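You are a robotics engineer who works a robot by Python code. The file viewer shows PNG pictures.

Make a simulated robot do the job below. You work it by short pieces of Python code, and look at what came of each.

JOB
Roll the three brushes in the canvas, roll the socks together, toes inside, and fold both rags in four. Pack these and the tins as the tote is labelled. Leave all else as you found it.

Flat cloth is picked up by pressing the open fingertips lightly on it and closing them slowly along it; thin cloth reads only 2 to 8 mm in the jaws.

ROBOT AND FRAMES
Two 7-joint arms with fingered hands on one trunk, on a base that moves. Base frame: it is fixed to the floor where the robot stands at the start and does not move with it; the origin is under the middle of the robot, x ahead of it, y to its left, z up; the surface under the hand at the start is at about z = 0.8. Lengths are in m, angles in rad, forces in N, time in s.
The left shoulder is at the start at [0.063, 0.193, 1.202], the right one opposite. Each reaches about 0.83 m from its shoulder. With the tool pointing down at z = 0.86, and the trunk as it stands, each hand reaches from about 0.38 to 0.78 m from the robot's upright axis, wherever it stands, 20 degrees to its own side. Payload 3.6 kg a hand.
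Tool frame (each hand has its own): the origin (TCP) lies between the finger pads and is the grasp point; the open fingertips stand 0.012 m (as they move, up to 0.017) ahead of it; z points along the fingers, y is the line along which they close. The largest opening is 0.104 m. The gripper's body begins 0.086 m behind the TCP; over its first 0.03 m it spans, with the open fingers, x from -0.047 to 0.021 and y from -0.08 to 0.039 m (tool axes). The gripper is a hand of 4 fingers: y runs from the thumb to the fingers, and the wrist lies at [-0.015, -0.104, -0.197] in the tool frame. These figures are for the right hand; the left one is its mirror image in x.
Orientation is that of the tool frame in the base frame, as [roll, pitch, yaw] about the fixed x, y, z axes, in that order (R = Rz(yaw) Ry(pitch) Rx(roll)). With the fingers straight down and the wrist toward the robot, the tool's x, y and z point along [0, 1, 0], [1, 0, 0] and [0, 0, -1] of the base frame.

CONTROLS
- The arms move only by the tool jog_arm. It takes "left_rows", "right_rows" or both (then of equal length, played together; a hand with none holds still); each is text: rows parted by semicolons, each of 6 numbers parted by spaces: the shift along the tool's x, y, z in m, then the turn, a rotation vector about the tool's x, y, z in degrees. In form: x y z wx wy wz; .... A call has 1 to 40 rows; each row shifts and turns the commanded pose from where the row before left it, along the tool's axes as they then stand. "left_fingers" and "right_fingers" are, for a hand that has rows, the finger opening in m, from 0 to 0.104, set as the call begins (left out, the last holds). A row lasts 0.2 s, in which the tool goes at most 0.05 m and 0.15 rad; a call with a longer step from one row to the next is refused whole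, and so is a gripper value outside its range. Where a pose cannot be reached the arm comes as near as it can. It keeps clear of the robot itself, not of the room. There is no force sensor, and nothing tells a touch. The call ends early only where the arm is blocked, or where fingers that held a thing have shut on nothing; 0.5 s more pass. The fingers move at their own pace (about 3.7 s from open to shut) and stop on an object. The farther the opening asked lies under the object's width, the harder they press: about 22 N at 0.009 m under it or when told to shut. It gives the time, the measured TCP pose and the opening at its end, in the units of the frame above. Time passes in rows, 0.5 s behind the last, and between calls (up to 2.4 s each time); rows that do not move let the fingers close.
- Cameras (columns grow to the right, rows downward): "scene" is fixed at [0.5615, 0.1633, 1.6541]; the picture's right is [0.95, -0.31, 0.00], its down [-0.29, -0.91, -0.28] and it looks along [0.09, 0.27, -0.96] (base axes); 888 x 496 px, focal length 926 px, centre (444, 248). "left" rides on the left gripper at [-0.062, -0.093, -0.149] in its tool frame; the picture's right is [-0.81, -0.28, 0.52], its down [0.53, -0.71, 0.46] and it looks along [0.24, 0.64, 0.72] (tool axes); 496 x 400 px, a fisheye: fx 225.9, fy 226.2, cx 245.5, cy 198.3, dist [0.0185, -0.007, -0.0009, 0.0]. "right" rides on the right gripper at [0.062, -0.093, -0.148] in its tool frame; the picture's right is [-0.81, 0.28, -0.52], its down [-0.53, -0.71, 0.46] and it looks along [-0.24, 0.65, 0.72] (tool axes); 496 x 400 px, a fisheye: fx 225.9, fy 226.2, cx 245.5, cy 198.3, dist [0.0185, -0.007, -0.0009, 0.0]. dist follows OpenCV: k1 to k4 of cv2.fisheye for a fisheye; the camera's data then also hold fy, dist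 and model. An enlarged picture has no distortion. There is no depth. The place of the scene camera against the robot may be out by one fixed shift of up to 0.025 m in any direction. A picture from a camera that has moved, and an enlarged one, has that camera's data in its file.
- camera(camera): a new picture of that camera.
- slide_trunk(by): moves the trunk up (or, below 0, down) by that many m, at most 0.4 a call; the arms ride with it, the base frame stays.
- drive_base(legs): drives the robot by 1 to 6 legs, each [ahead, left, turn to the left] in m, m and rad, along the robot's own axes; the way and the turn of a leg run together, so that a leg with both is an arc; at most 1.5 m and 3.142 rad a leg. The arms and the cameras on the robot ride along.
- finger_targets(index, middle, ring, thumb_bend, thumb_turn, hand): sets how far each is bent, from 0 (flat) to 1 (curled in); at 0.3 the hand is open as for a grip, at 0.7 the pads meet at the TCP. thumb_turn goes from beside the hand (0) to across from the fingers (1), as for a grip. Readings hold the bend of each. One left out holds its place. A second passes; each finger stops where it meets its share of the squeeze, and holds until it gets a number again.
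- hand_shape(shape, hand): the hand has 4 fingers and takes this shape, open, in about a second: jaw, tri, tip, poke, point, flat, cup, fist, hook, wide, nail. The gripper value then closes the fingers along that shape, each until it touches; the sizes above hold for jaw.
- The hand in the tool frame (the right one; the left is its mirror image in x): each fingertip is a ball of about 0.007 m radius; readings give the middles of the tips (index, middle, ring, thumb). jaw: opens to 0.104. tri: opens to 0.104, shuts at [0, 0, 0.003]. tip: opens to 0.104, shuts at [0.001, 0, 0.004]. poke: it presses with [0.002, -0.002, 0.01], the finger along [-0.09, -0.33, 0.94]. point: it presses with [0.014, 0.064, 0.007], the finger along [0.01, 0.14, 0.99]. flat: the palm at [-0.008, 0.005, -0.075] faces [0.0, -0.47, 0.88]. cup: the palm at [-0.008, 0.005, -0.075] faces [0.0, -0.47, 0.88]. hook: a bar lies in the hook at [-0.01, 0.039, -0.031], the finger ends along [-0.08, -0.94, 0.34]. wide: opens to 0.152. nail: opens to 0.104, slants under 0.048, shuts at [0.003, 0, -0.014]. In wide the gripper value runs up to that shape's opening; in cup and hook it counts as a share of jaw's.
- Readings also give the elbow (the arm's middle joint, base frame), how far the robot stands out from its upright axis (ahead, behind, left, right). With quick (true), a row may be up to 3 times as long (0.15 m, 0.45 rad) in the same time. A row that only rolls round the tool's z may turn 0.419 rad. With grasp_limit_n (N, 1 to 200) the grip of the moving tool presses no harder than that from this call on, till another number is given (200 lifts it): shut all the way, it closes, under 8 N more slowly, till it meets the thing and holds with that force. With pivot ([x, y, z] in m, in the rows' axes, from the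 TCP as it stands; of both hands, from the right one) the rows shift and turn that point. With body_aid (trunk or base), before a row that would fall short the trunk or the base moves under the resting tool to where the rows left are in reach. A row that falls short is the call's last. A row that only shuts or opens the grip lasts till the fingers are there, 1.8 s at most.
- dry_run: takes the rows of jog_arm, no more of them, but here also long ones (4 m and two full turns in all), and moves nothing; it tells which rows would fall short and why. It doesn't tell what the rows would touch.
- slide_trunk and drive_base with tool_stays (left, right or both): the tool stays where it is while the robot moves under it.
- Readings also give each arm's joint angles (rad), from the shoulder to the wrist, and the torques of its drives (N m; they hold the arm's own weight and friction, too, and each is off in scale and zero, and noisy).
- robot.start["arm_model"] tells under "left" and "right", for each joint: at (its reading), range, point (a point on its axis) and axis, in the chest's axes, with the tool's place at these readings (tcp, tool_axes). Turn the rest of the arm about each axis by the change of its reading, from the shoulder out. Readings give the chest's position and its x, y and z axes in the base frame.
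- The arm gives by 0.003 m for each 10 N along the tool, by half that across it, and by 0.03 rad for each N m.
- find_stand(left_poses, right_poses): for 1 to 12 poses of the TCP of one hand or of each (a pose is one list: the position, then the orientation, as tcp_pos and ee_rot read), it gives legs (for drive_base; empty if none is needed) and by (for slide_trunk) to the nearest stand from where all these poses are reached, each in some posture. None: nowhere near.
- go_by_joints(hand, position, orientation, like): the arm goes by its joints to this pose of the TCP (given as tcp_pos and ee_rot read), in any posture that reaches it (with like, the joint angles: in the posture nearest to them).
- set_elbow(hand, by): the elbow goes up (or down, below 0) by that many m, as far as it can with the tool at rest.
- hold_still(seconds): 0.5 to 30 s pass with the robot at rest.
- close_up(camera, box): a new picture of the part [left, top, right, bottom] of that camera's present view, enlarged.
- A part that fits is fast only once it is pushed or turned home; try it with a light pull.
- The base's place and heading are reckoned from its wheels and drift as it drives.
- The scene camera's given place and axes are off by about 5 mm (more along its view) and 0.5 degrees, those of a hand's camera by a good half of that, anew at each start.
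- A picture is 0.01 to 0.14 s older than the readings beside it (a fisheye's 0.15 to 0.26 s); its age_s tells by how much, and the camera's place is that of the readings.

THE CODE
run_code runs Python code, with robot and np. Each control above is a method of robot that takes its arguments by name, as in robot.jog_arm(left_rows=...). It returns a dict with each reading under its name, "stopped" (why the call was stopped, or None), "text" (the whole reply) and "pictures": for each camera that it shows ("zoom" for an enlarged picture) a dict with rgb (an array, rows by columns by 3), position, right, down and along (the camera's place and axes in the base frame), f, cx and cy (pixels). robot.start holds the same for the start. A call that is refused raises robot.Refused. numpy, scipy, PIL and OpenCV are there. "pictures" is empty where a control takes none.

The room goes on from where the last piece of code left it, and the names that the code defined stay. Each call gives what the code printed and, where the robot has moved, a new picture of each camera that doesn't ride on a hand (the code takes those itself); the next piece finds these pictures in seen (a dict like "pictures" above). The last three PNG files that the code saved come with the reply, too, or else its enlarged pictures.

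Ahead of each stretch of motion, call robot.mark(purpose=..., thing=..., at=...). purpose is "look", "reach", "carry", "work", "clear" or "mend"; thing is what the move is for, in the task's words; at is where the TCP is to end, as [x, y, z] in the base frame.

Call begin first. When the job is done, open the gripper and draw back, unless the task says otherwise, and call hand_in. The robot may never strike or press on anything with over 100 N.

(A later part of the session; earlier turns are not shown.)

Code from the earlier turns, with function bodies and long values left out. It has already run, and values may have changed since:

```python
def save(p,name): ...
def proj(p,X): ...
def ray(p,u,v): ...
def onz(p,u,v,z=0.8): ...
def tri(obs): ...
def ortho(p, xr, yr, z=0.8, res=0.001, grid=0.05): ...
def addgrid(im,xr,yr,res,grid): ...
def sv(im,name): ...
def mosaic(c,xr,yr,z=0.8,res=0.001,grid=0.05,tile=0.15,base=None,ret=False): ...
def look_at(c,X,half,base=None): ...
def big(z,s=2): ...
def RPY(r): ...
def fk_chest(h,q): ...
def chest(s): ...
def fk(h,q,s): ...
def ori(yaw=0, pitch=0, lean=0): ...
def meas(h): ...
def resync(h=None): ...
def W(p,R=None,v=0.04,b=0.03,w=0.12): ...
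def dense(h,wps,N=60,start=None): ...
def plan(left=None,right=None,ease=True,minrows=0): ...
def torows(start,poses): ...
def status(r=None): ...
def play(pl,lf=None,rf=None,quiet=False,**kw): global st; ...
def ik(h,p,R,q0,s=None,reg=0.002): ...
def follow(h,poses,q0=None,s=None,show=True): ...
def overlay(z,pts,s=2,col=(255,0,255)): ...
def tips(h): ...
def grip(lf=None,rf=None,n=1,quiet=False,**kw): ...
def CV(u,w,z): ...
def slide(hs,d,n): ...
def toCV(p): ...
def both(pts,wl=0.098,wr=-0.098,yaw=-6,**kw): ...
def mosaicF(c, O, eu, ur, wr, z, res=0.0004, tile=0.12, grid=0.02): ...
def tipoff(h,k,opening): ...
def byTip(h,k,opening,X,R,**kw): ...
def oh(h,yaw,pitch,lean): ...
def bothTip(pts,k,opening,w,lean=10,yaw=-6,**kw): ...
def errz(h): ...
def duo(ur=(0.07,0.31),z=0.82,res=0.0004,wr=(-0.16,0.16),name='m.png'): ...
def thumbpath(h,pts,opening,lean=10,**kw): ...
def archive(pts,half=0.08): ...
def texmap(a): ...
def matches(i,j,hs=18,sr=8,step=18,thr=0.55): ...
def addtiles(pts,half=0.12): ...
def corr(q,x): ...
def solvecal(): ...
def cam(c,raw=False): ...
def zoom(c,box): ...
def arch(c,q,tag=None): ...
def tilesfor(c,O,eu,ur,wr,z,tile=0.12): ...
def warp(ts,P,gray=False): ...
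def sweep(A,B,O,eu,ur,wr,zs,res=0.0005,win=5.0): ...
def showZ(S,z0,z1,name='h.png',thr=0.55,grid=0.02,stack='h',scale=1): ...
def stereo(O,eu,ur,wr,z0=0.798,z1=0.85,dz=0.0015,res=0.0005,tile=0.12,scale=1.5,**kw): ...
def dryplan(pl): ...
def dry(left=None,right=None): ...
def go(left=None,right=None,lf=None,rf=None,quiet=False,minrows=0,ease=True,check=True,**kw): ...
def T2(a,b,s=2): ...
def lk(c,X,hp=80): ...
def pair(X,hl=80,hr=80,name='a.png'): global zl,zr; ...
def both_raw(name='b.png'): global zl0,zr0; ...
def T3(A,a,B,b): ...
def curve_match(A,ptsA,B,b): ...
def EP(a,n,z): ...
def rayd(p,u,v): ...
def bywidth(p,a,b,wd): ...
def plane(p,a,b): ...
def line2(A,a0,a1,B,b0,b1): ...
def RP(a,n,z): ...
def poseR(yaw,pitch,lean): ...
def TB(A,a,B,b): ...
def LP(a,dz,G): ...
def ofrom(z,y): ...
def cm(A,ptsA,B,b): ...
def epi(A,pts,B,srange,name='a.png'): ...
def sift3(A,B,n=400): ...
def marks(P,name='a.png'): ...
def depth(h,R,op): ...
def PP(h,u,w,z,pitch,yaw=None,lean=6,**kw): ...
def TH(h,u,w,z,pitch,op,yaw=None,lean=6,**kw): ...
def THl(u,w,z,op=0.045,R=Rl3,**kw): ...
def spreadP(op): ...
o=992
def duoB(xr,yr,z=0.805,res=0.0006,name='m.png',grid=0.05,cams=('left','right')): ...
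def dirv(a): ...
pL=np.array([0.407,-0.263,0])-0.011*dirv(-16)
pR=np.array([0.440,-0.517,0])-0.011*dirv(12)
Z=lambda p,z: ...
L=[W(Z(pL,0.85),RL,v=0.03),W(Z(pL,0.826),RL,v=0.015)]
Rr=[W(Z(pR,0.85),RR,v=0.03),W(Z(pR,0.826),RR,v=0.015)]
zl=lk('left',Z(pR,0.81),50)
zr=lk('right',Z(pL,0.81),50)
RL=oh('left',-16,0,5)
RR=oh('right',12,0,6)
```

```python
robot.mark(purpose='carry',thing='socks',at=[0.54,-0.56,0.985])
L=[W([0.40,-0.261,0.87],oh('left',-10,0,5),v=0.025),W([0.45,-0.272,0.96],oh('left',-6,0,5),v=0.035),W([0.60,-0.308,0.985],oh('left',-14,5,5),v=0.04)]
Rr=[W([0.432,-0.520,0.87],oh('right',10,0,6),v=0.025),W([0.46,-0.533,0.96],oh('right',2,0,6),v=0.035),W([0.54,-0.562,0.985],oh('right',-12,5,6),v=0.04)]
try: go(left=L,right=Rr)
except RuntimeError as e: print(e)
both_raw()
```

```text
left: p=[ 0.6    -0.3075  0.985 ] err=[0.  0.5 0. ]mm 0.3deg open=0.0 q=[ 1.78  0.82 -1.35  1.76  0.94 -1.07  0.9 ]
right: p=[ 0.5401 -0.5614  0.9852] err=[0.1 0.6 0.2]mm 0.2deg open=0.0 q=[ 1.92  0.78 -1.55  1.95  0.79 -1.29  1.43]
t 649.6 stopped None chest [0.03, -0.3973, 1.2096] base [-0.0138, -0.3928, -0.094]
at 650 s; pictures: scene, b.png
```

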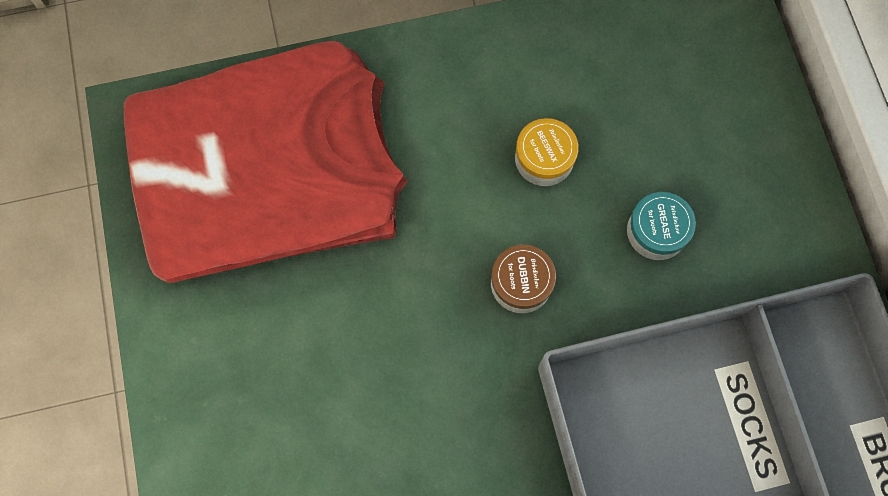

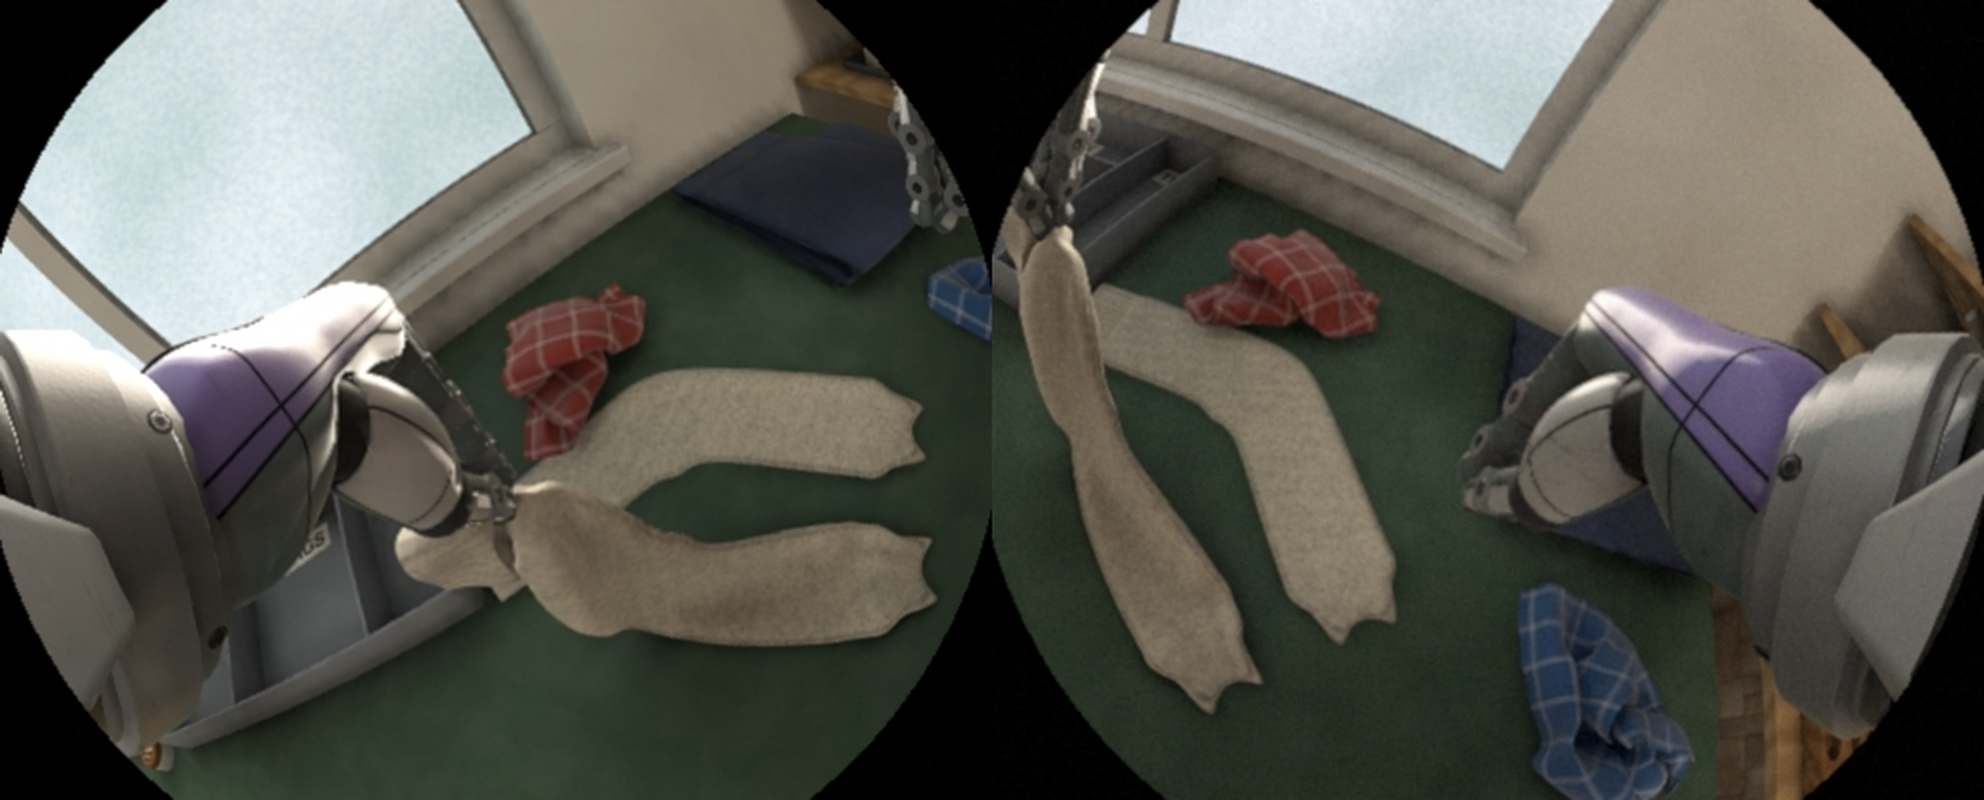

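```python
duoB((0.36,0.76),(-0.64,-0.20),res=0.0005,grid=0.02)
pair(np.array([0.52,-0.42,0.83]),90,90,'a.png')
```

```text
right pic starts at col 992 (992, 992, 3) (992, 992, 3)
at 660 s; pictures: m.png, a.png
```

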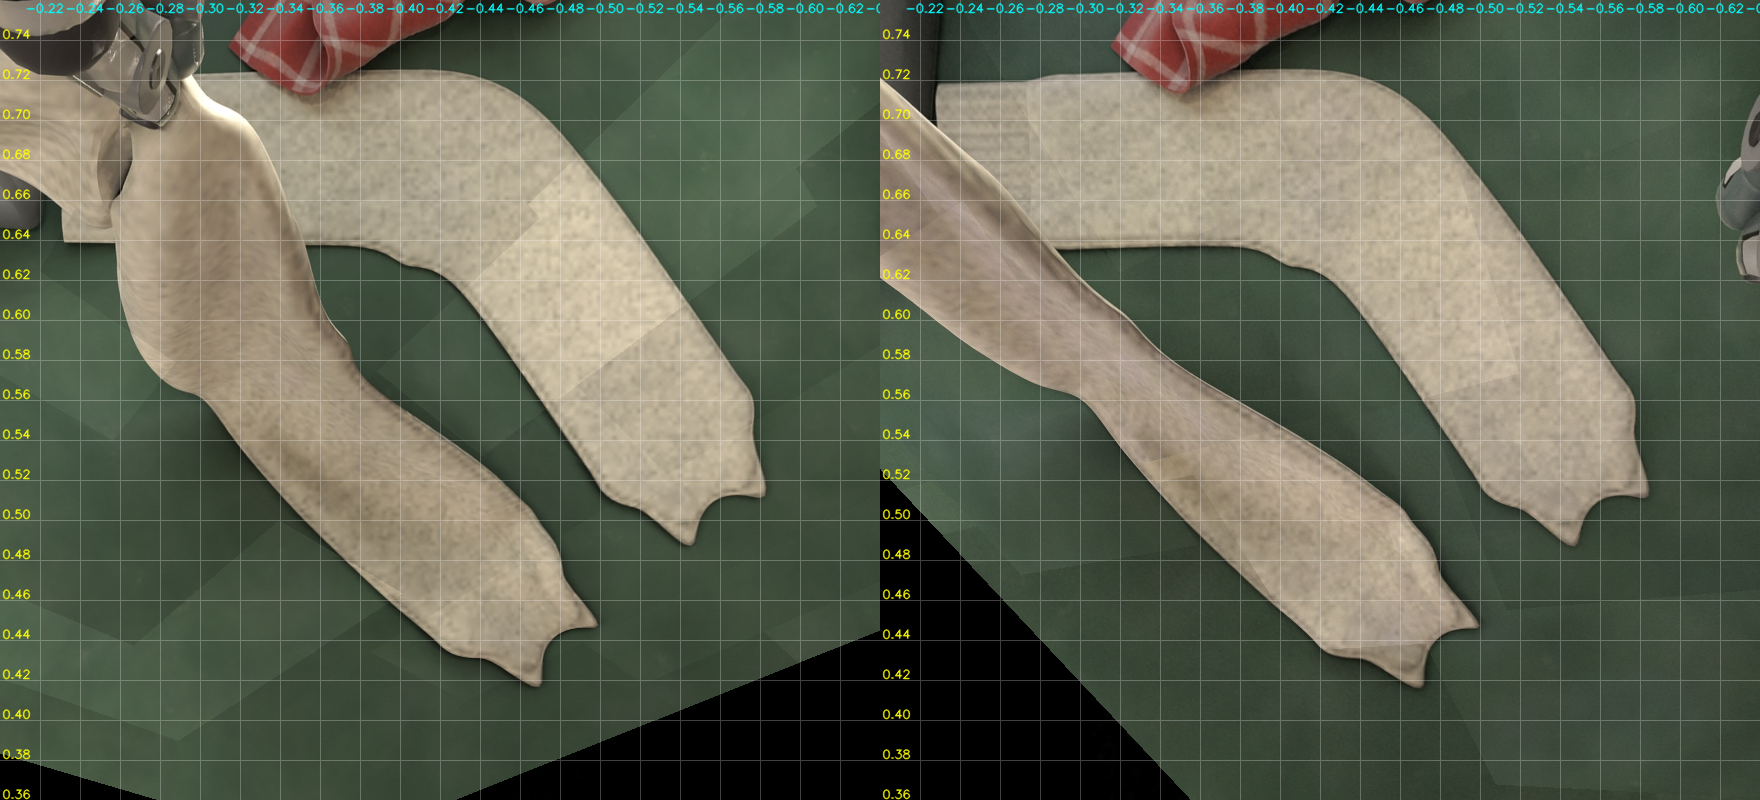

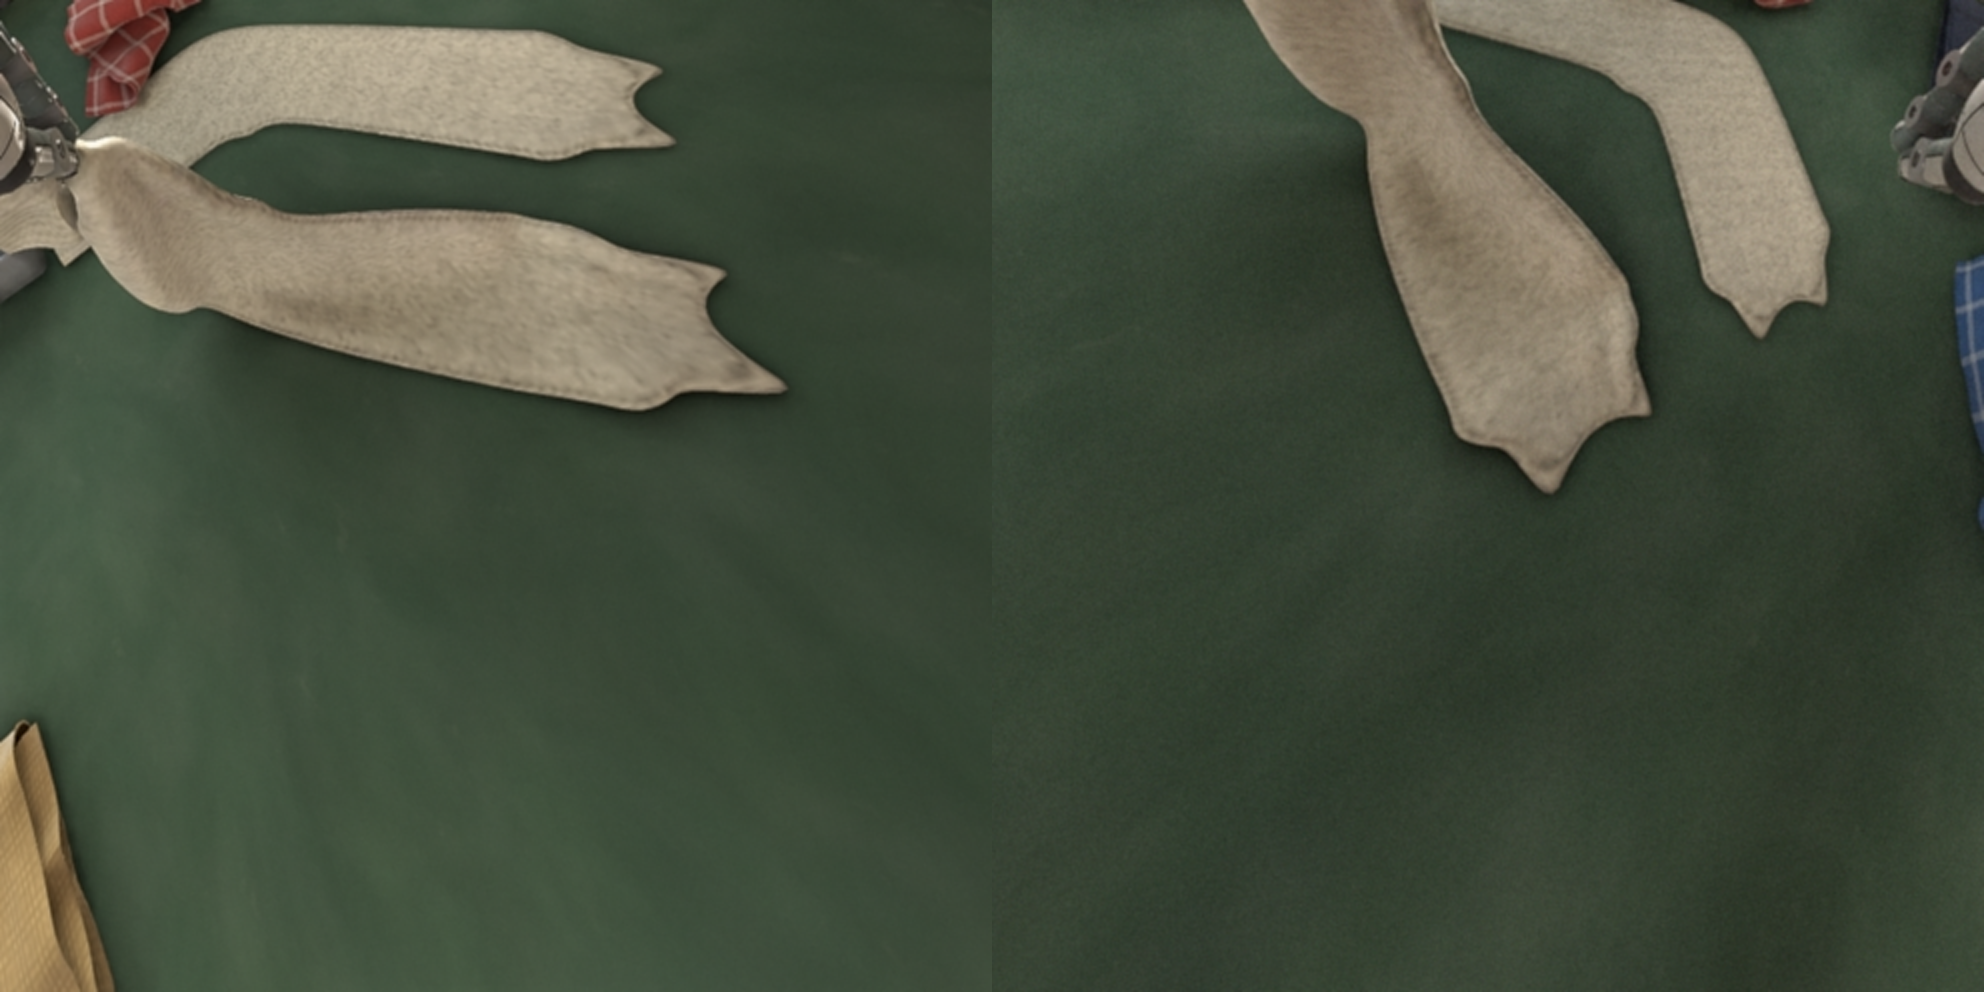

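```python
robot.mark(purpose='mend',thing='socks',at=[0.50,-0.53,0.90])
L=[W([0.555,-0.335,1.09],oh('left',-14,15,5),v=0.03)]
Rr=[W([0.50,-0.54,0.90],oh('right',-5,0,25),v=0.03)]
try: go(left=L,right=Rr,rf=0.04)
except RuntimeError as e: print(e)
st=robot.hold_still(seconds=0.5)
both_raw()
pair(np.array([0.51,-0.40,0.84]),60,100,'a.png')
```

```text
left: p=[ 0.5547 -0.3341  1.0895] err=[-0.3  0.9 -0.5]mm 0.2deg open=0.0 q=[ 1.9   0.87 -1.27  2.06  0.87 -1.25  1.09]
right: p=[ 0.4999 -0.5399  0.9   ] err=[-0.1  0.1  0. ]mm 0.4deg open=0.0399 q=[ 1.65  0.94 -1.56  1.97  0.74 -0.78  1.46]
t 661.5 stopped None chest [0.0298, -0.3973, 1.2106] base [-0.0138, -0.3928, -0.094]
right pic starts at col 992 (992, 992, 3) (992, 992, 3)
at 663 s; pictures: scene, b.png, a.png
```

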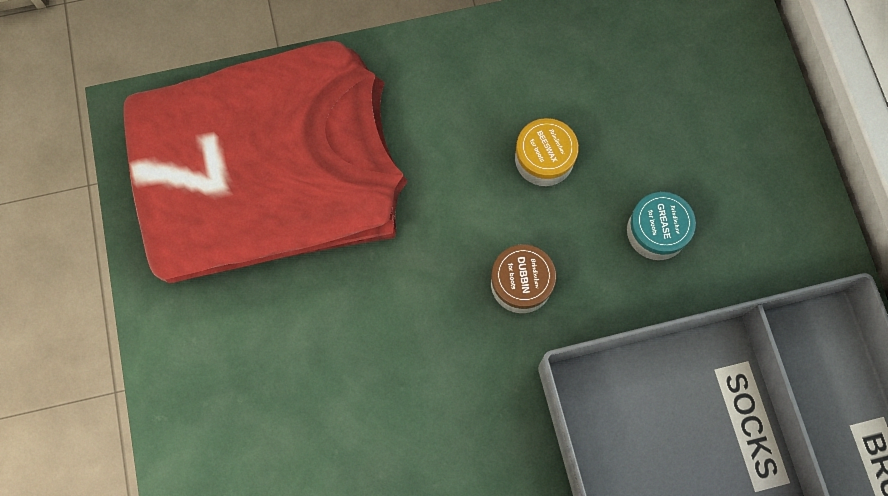

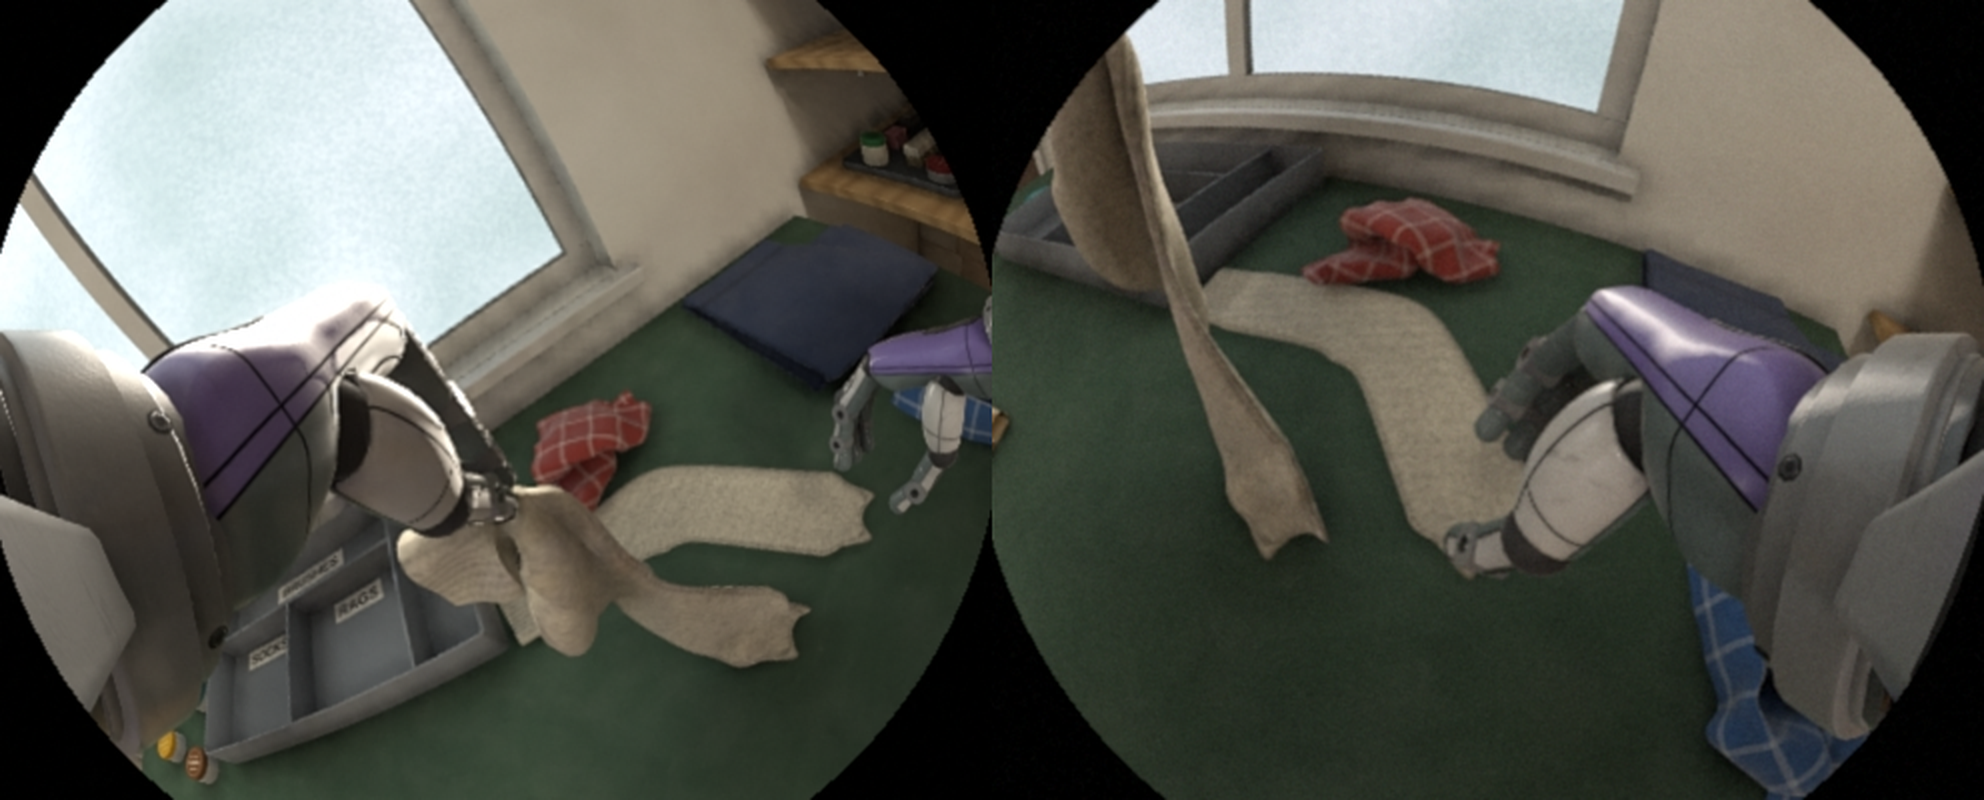

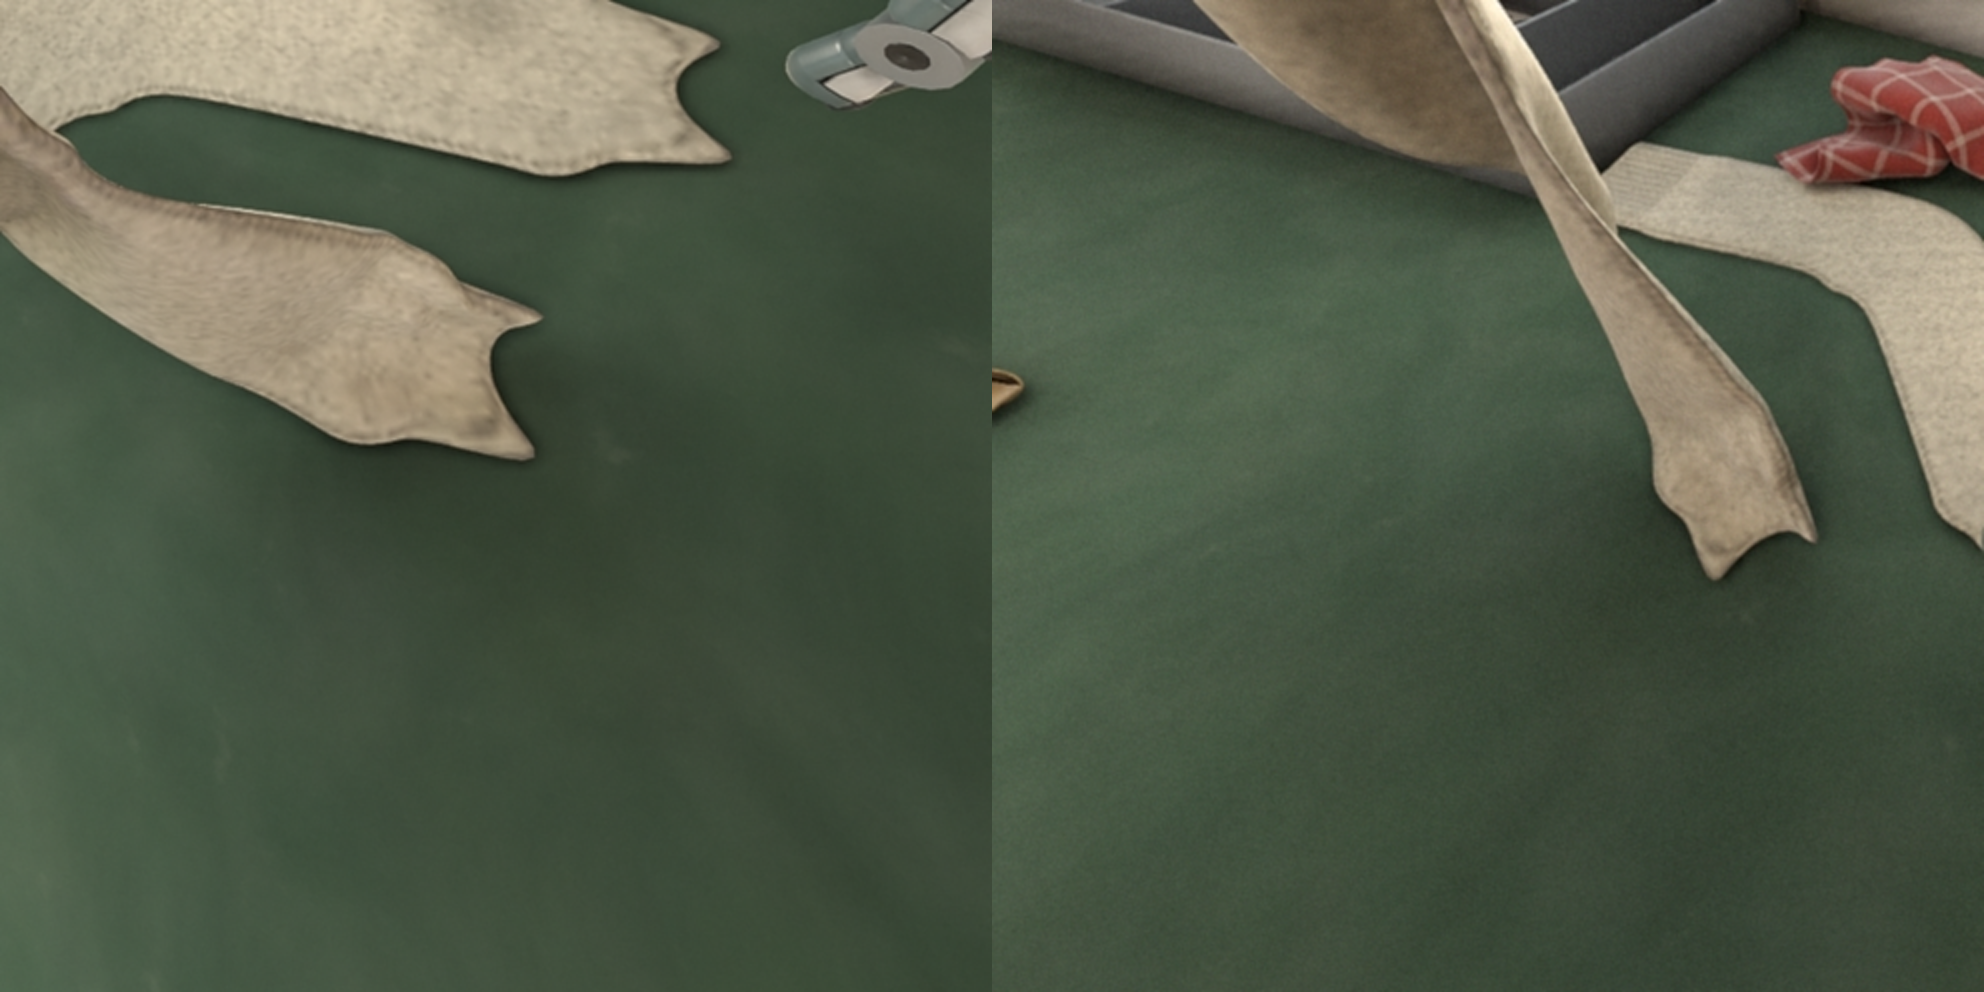

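```python
print('tip in',TB(zl,(541,318),zr,(1815-o,541)))
print('tip out',TB(zl,(533,457),zr,(1716-o,579)))
print('shoulder in',TB(zl,(388,235),zr,(1760-o,400)))
print('shoulder out',TB(zl,(355,443),zr,(1655-o,485)))
# inner edge curve: match along epipolar lines
edgeL=np.array([(70,150),(110,183),(160,200),(230,213),(300,222),(388,235),(440,262),(462,285)],float)
edgeR=np.array([(1495,60),(1530,140),(1580,200),(1620,240),(1680,310),(1760,400),(1790,470),(1800,500)],float)-[o,0]
def curvematch(A,ea,B,eb,n=200):
    t=np.linspace(0,len(eb)-1,n); pb=np.c_[np.interp(t,np.arange(len(eb)),eb[:,0]),np.interp(t,np.arange(len(eb)),eb[:,1])]
    for a in ea:
        res=[tri([(A,a[0]/2,a[1]/2),(B,b[0]/2,b[1]/2)]) for b in pb]
        k=int(np.argmin([np.max(r[1]) for r in res])); print(a,np.round(pb[k]),np.round(res[k][0],4),np.round(np.max(res[k][1]),4))
curvematch(zl,edgeL,zr,edgeR)
```

```text
tip in (array([ 0.4853, -0.4592,  0.8094]), array([0.0005, 0.0005]))
tip out (array([ 0.464 , -0.4251,  0.8005]), array([0.0006, 0.0006]))
shoulder in (array([ 0.5128, -0.4334,  0.8644]), array([0.0012, 0.0012]))
shoulder out (array([ 0.4905, -0.385 ,  0.8105]), array([0.0016, 0.0016]))
[ 70. 150.] [503.  60.] [ 0.542  -0.3662  0.9689] 0.0002
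[110. 183.] [531. 125.] [ 0.5362 -0.3699  0.9526] 0.0001
[160. 200.] [581. 192.] [ 0.5324 -0.3791  0.9337] 0.0
[230. 213.] [659. 276.] [ 0.5293 -0.3955  0.9043] 0.0
[300. 222.] [714. 339.] [ 0.523  -0.4127  0.883 ] 0.0
[388. 235.] [773. 412.] [ 0.5134 -0.4345  0.8575] 0.0001
[440. 262.] [793. 459.] [ 0.5044 -0.4434  0.8401] 0.0
[462. 285.] [804. 489.] [ 0.5003 -0.4467  0.8221] 0.0
at 663 s; pictures: none, as the robot has not moved
```

```python
RR=oh('right',0,-15,35); print(np.round(RR,2))
T=np.array([0.515,-0.430,0.864])+0.013*RR[:,2]
robot.mark(purpose='mend',thing='socks',at=list(T))
go(right=[W(T-0.045*RR[:,2],RR,v=0.025,b=0.015),W(T,RR,v=0.015)])
grip(None,0,n=1,grasp_limit_n=15)
pair(T,45,90,'a.png')
```

```text
[[ 0.15  0.97 -0.21]
 [ 0.82  0.    0.57]
 [ 0.55 -0.26 -0.79]]
left: p=[ 0.5551 -0.3341  1.0897] err=[ 0.1  0.9 -0.3]mm 0.3deg open=0.0 q=[ 1.9   0.87 -1.27  2.06  0.88 -1.25  1.09]
right: p=[ 0.5122 -0.4221  0.8535] err=[-0.   0.4 -0.2]mm 0.1deg open=0.0399 q=[ 1.64  0.59 -1.61  1.62  1.11 -0.69  1.34]
t 664.6 stopped None chest [0.0299, -0.3973, 1.2103] base [-0.0138, -0.3928, -0.094]
left: p=[ 0.5551 -0.3341  1.0897] err=[ 0.1  0.9 -0.3]mm 0.3deg open=0.0 q=[ 1.9   0.87 -1.27  2.06  0.88 -1.25  1.09]
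right: p=[ 0.5122 -0.4222  0.8537] err=[-0.   0.3 -0. ]mm 0.1deg open=0.0 q=[ 1.64  0.59 -1.61  1.62  1.11 -0.69  1.34]
t 666.9 stopped None chest [0.0299, -0.3973, 1.2103] base [-0.0138, -0.3928, -0.094]
right pic starts at col 992 (992, 992, 3) (992, 992, 3)
at 667 s; pictures: scene, a.png
```

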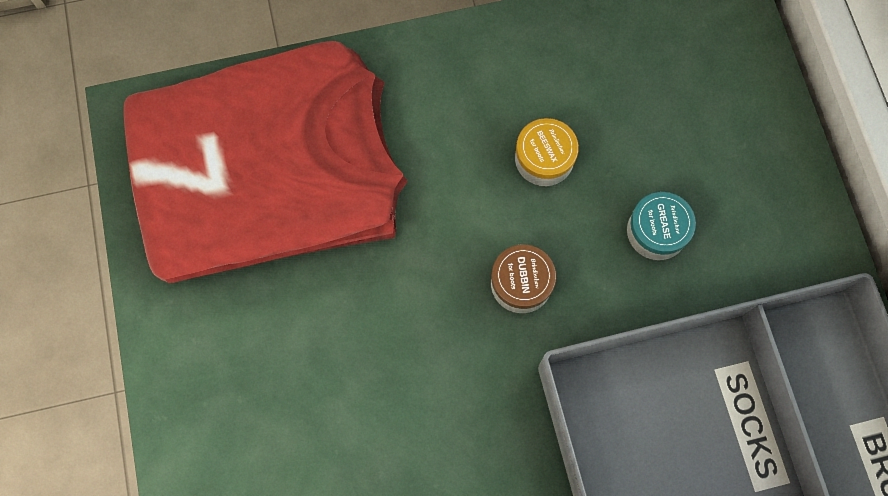

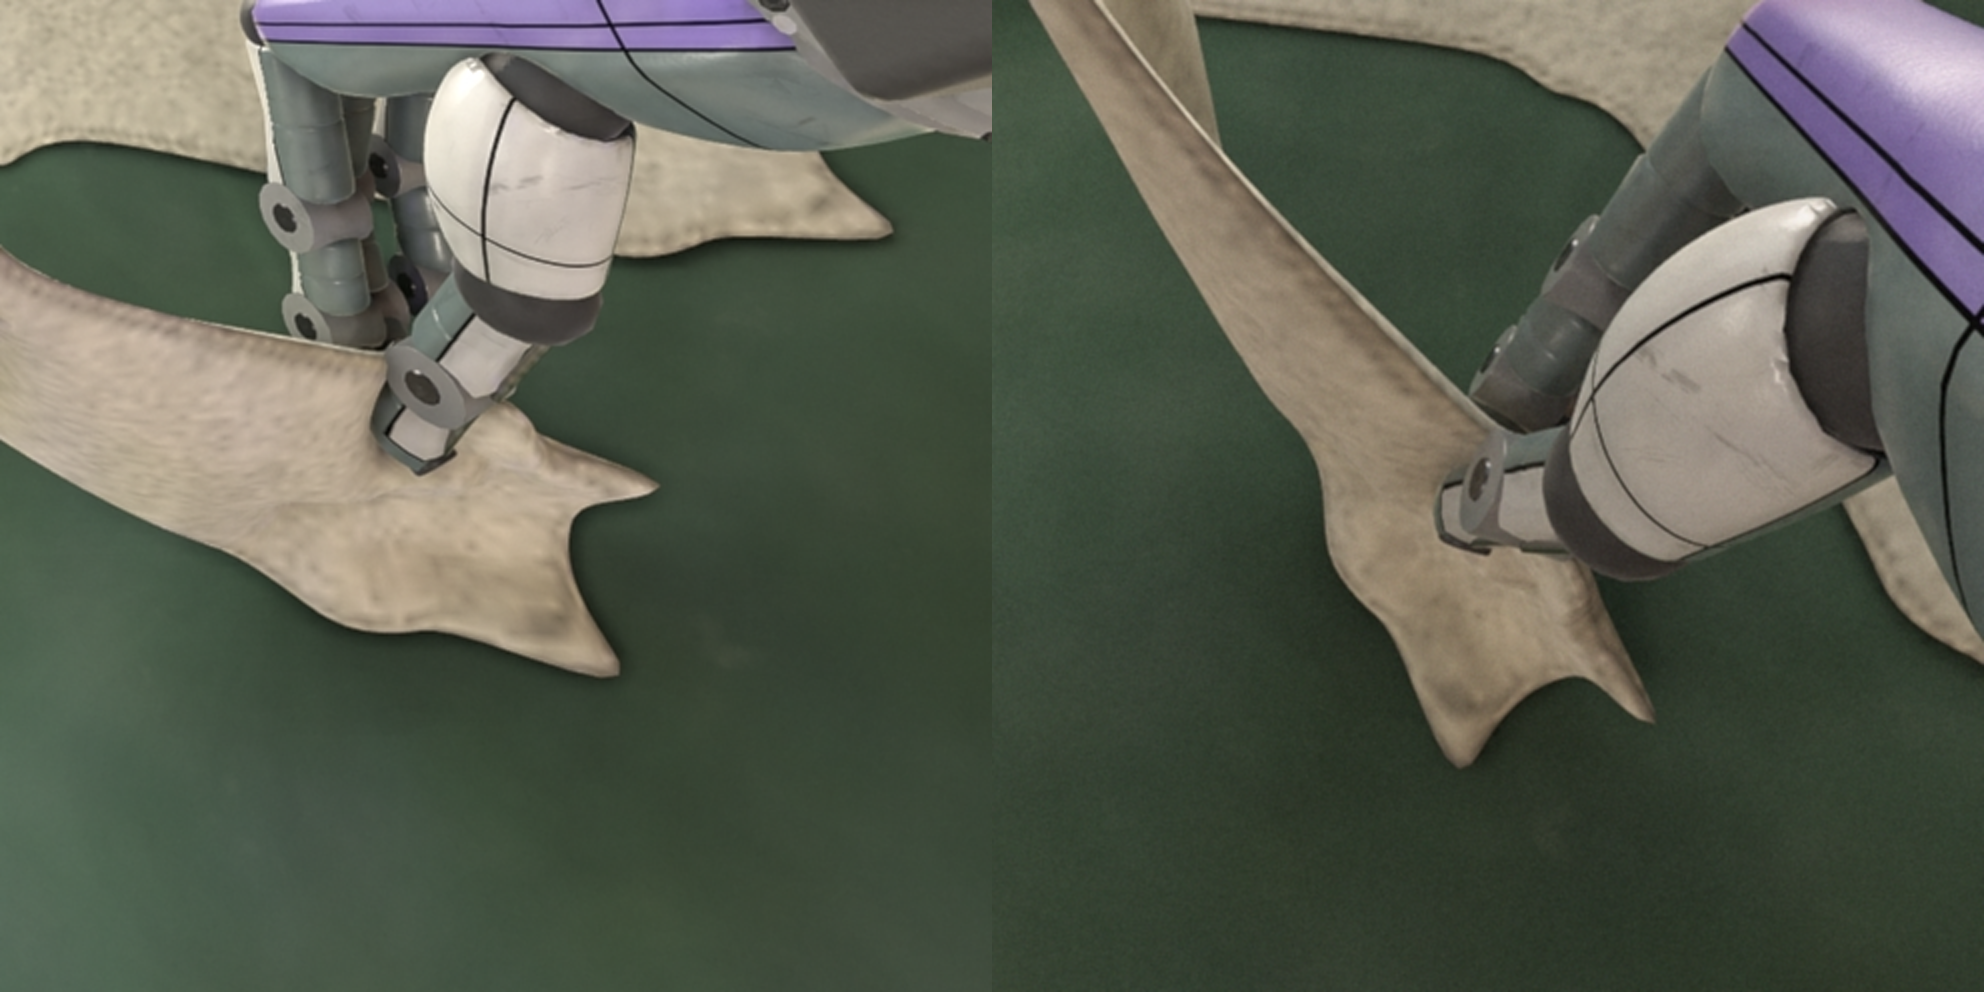

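```python
def chord(c,az,el,Ln):
    # az: yaw of the normal (deg); el: right end below the left (deg)
    a,e=np.radians(az),np.radians(el)
    d=np.array([np.sin(a)*np.cos(e),-np.cos(a)*np.cos(e),-np.sin(e)])
    c=np.array(c,float); return c-d*Ln/2,c+d*Ln/2
keys=[((0.555,-0.395,0.975),-24,45,(-14,12,5),(-8,-8,18)),((0.585,-0.415,0.98),-24,22,(-16,10,5),(-18,0,2)),((0.63,-0.44,0.985),-27,0,(-20,10,5),(-27,8,-10))]
L=[];Rr=[]
for c,az,el,ol,orr in keys:
    a,b=chord(c,az,el,0.256); L.append(W(a,oh('left',*ol),v=0.035)); Rr.append(W(b,oh('right',*orr),v=0.035))
print([np.round(w['p'],3) for w in L],[np.round(w['p'],3) for w in Rr])
robot.mark(purpose='carry',thing='socks',at=list(Rr[-1]['p']))
try: go(left=L,right=Rr)
except RuntimeError as e: print(e)
both_raw()
```

```text
[array([ 0.592, -0.312,  1.066]), array([ 0.633, -0.307,  1.028]), array([ 0.688, -0.326,  0.985])] [array([ 0.518, -0.478,  0.884]), array([ 0.537, -0.523,  0.932]), array([ 0.572, -0.554,  0.985])]
left: p=[ 0.6879 -0.3245  0.9845] err=[-0.2  1.5 -0.5]mm 0.2deg open=0.0 q=[ 1.79  0.63 -1.35  1.33  1.07 -0.84  0.54]
right: p=[ 0.572  -0.5529  0.9852] err=[0.1 1.1 0.2]mm 0.3deg open=0.0 q=[ 2.04  0.43 -1.73  1.65  0.81 -1.63  1.59]
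t 669.9 stopped None chest [0.0297, -0.397, 1.211] base [-0.0138, -0.3928, -0.094]
at 670 s; pictures: scene, b.png
```

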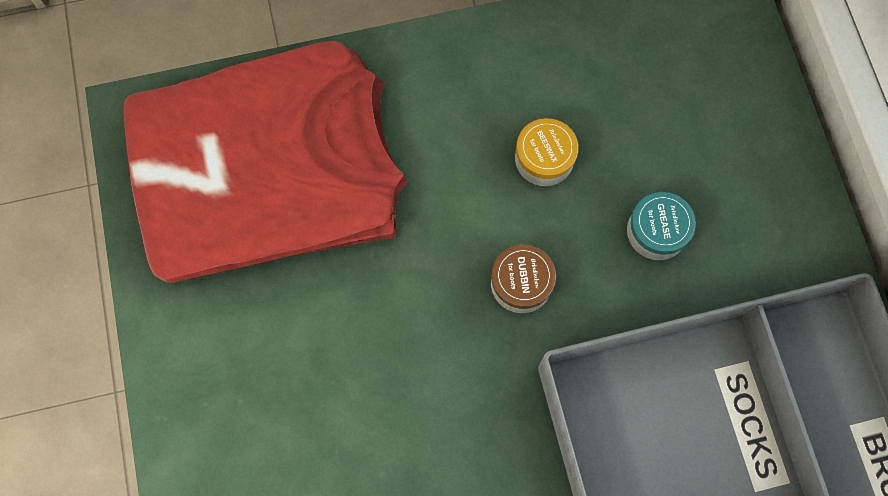

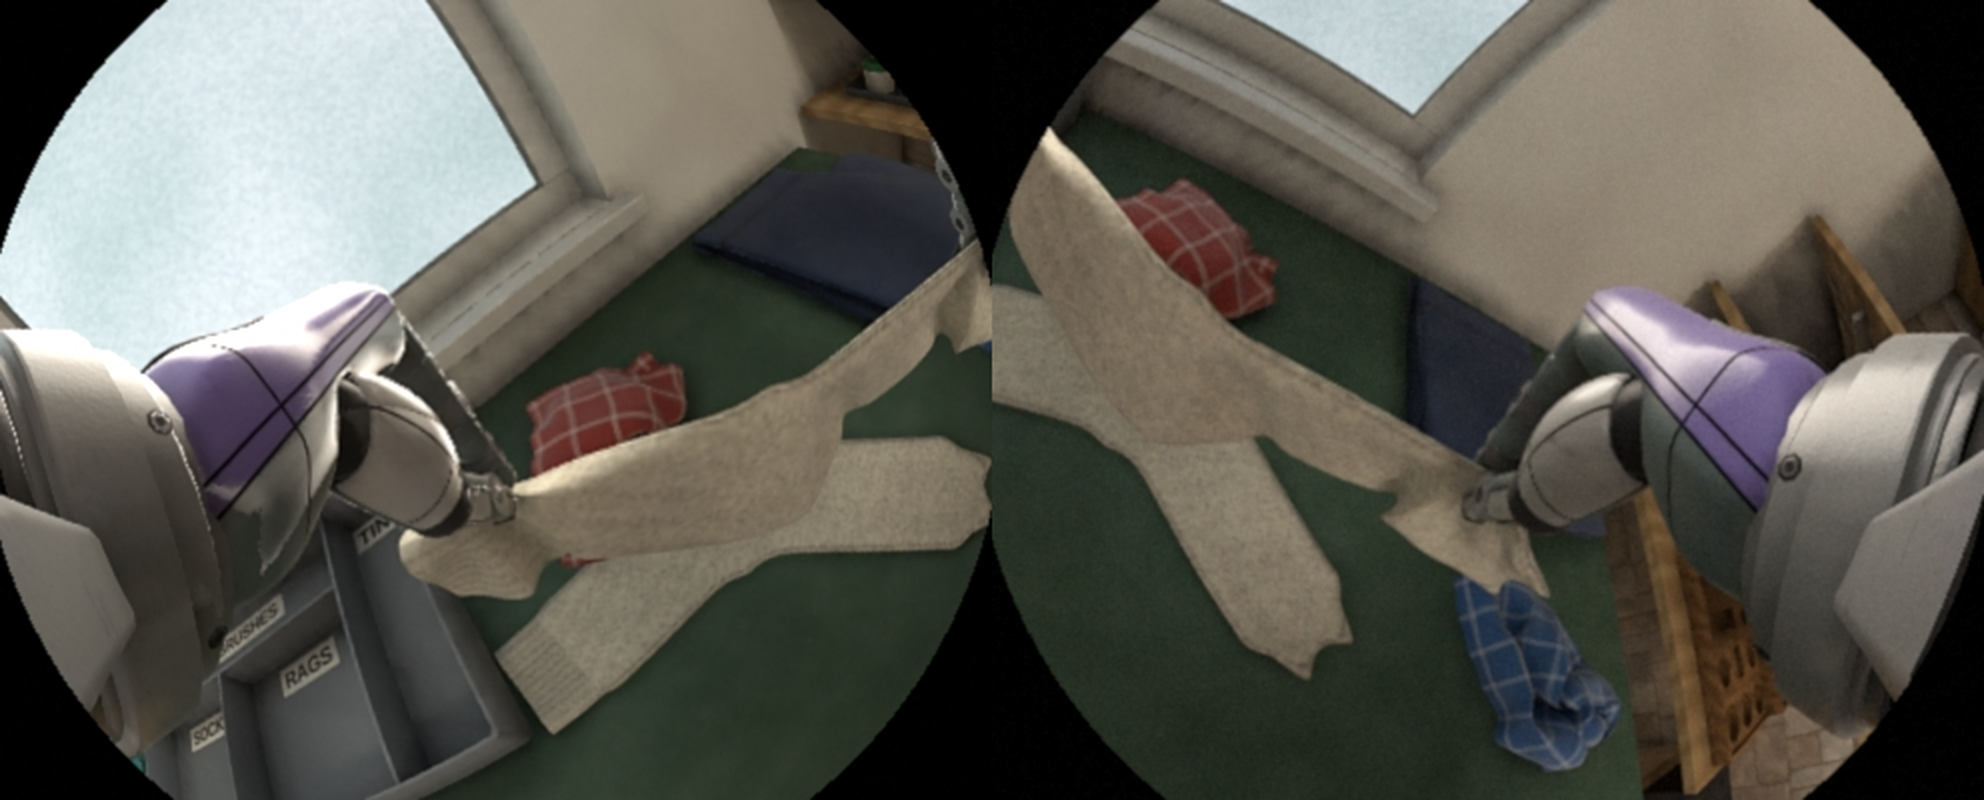

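```python
pair(np.array([0.64,-0.42,0.90]),70,70,'a.png')
```

```text
right pic starts at col 992 (992, 992, 3) (992, 992, 3)
at 671 s; pictures: a.png
```

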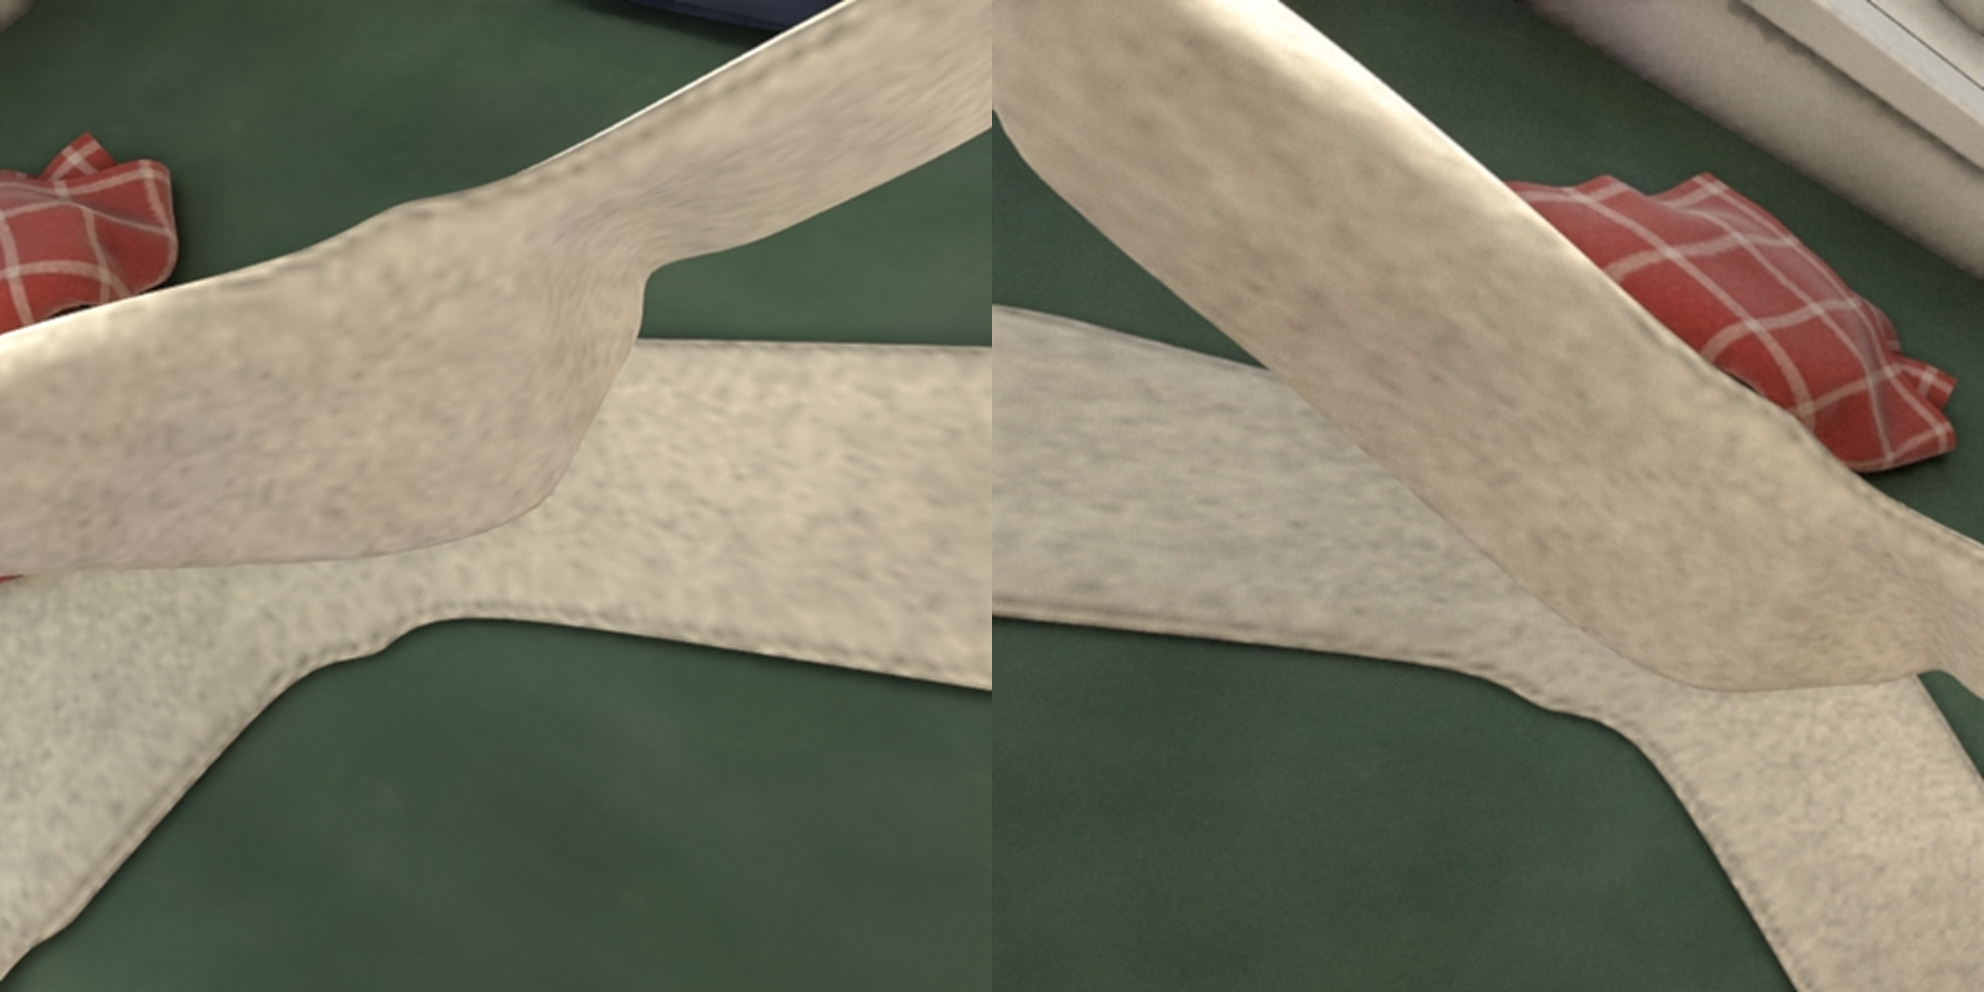

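```python
n=dirv(-29.5); cF=np.array([0.585,-0.400,0])
keys=[(0.120,0.975,(-22,18,5),(-30,14,-10)),(0.140,0.955,(-22,20,5),(-30,18,-10)),(0.122,0.930,(-22,20,5),(-32,20,-8)),(0.062,0.892,(-18,20,5),(-38,20,-4)),(0.016,0.850,(-14,20,5),(-42,20,0))]
L=[];Rr=[]
for i,(d,z,ol,orr) in enumerate(keys):
    a,b=chord(Z(cF+d*n,z),-29.5,0,0.247); v=0.03 if i==0 else 0.018
    L.append(W(a,oh('left',*ol),v=v,b=0.012)); Rr.append(W(b,oh('right',*orr),v=v,b=0.012))
print(dry(L,Rr))
```

```text
True
at 671 s; pictures: scene
```

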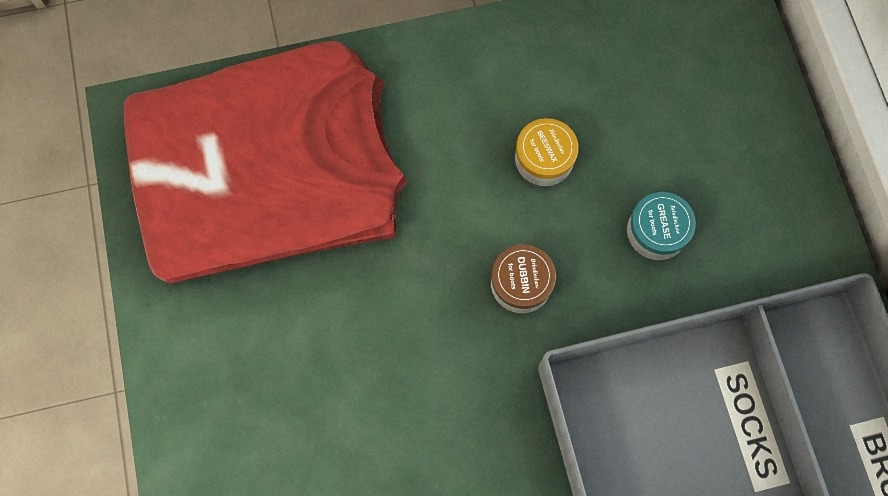

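```python
robot.mark(purpose='carry',thing='socks',at=list(Rr[3]['p']))
try: go(left=L[:4],right=Rr[:4])
except RuntimeError as e: print(e)
both_raw()
duoB((0.46,0.80),(-0.64,-0.20),z=0.81,res=0.0005,grid=0.02)
```

```text
left: p=[ 0.6997 -0.323   0.8919] err=[-0.1  0.  -0.1]mm 0.3deg open=0.0 q=[ 1.51  0.61 -1.26  1.28  0.66 -0.55  0.73]
right: p=[ 0.5781 -0.5371  0.8922] err=[-0.   0.9  0.2]mm 0.2deg open=0.0 q=[ 1.83  0.28 -1.85  1.53  0.5  -1.68  1.97]
t 673.8 stopped None chest [0.0294, -0.3972, 1.2116] base [-0.0138, -0.3928, -0.094]
at 674 s; pictures: scene, b.png, m.png
```

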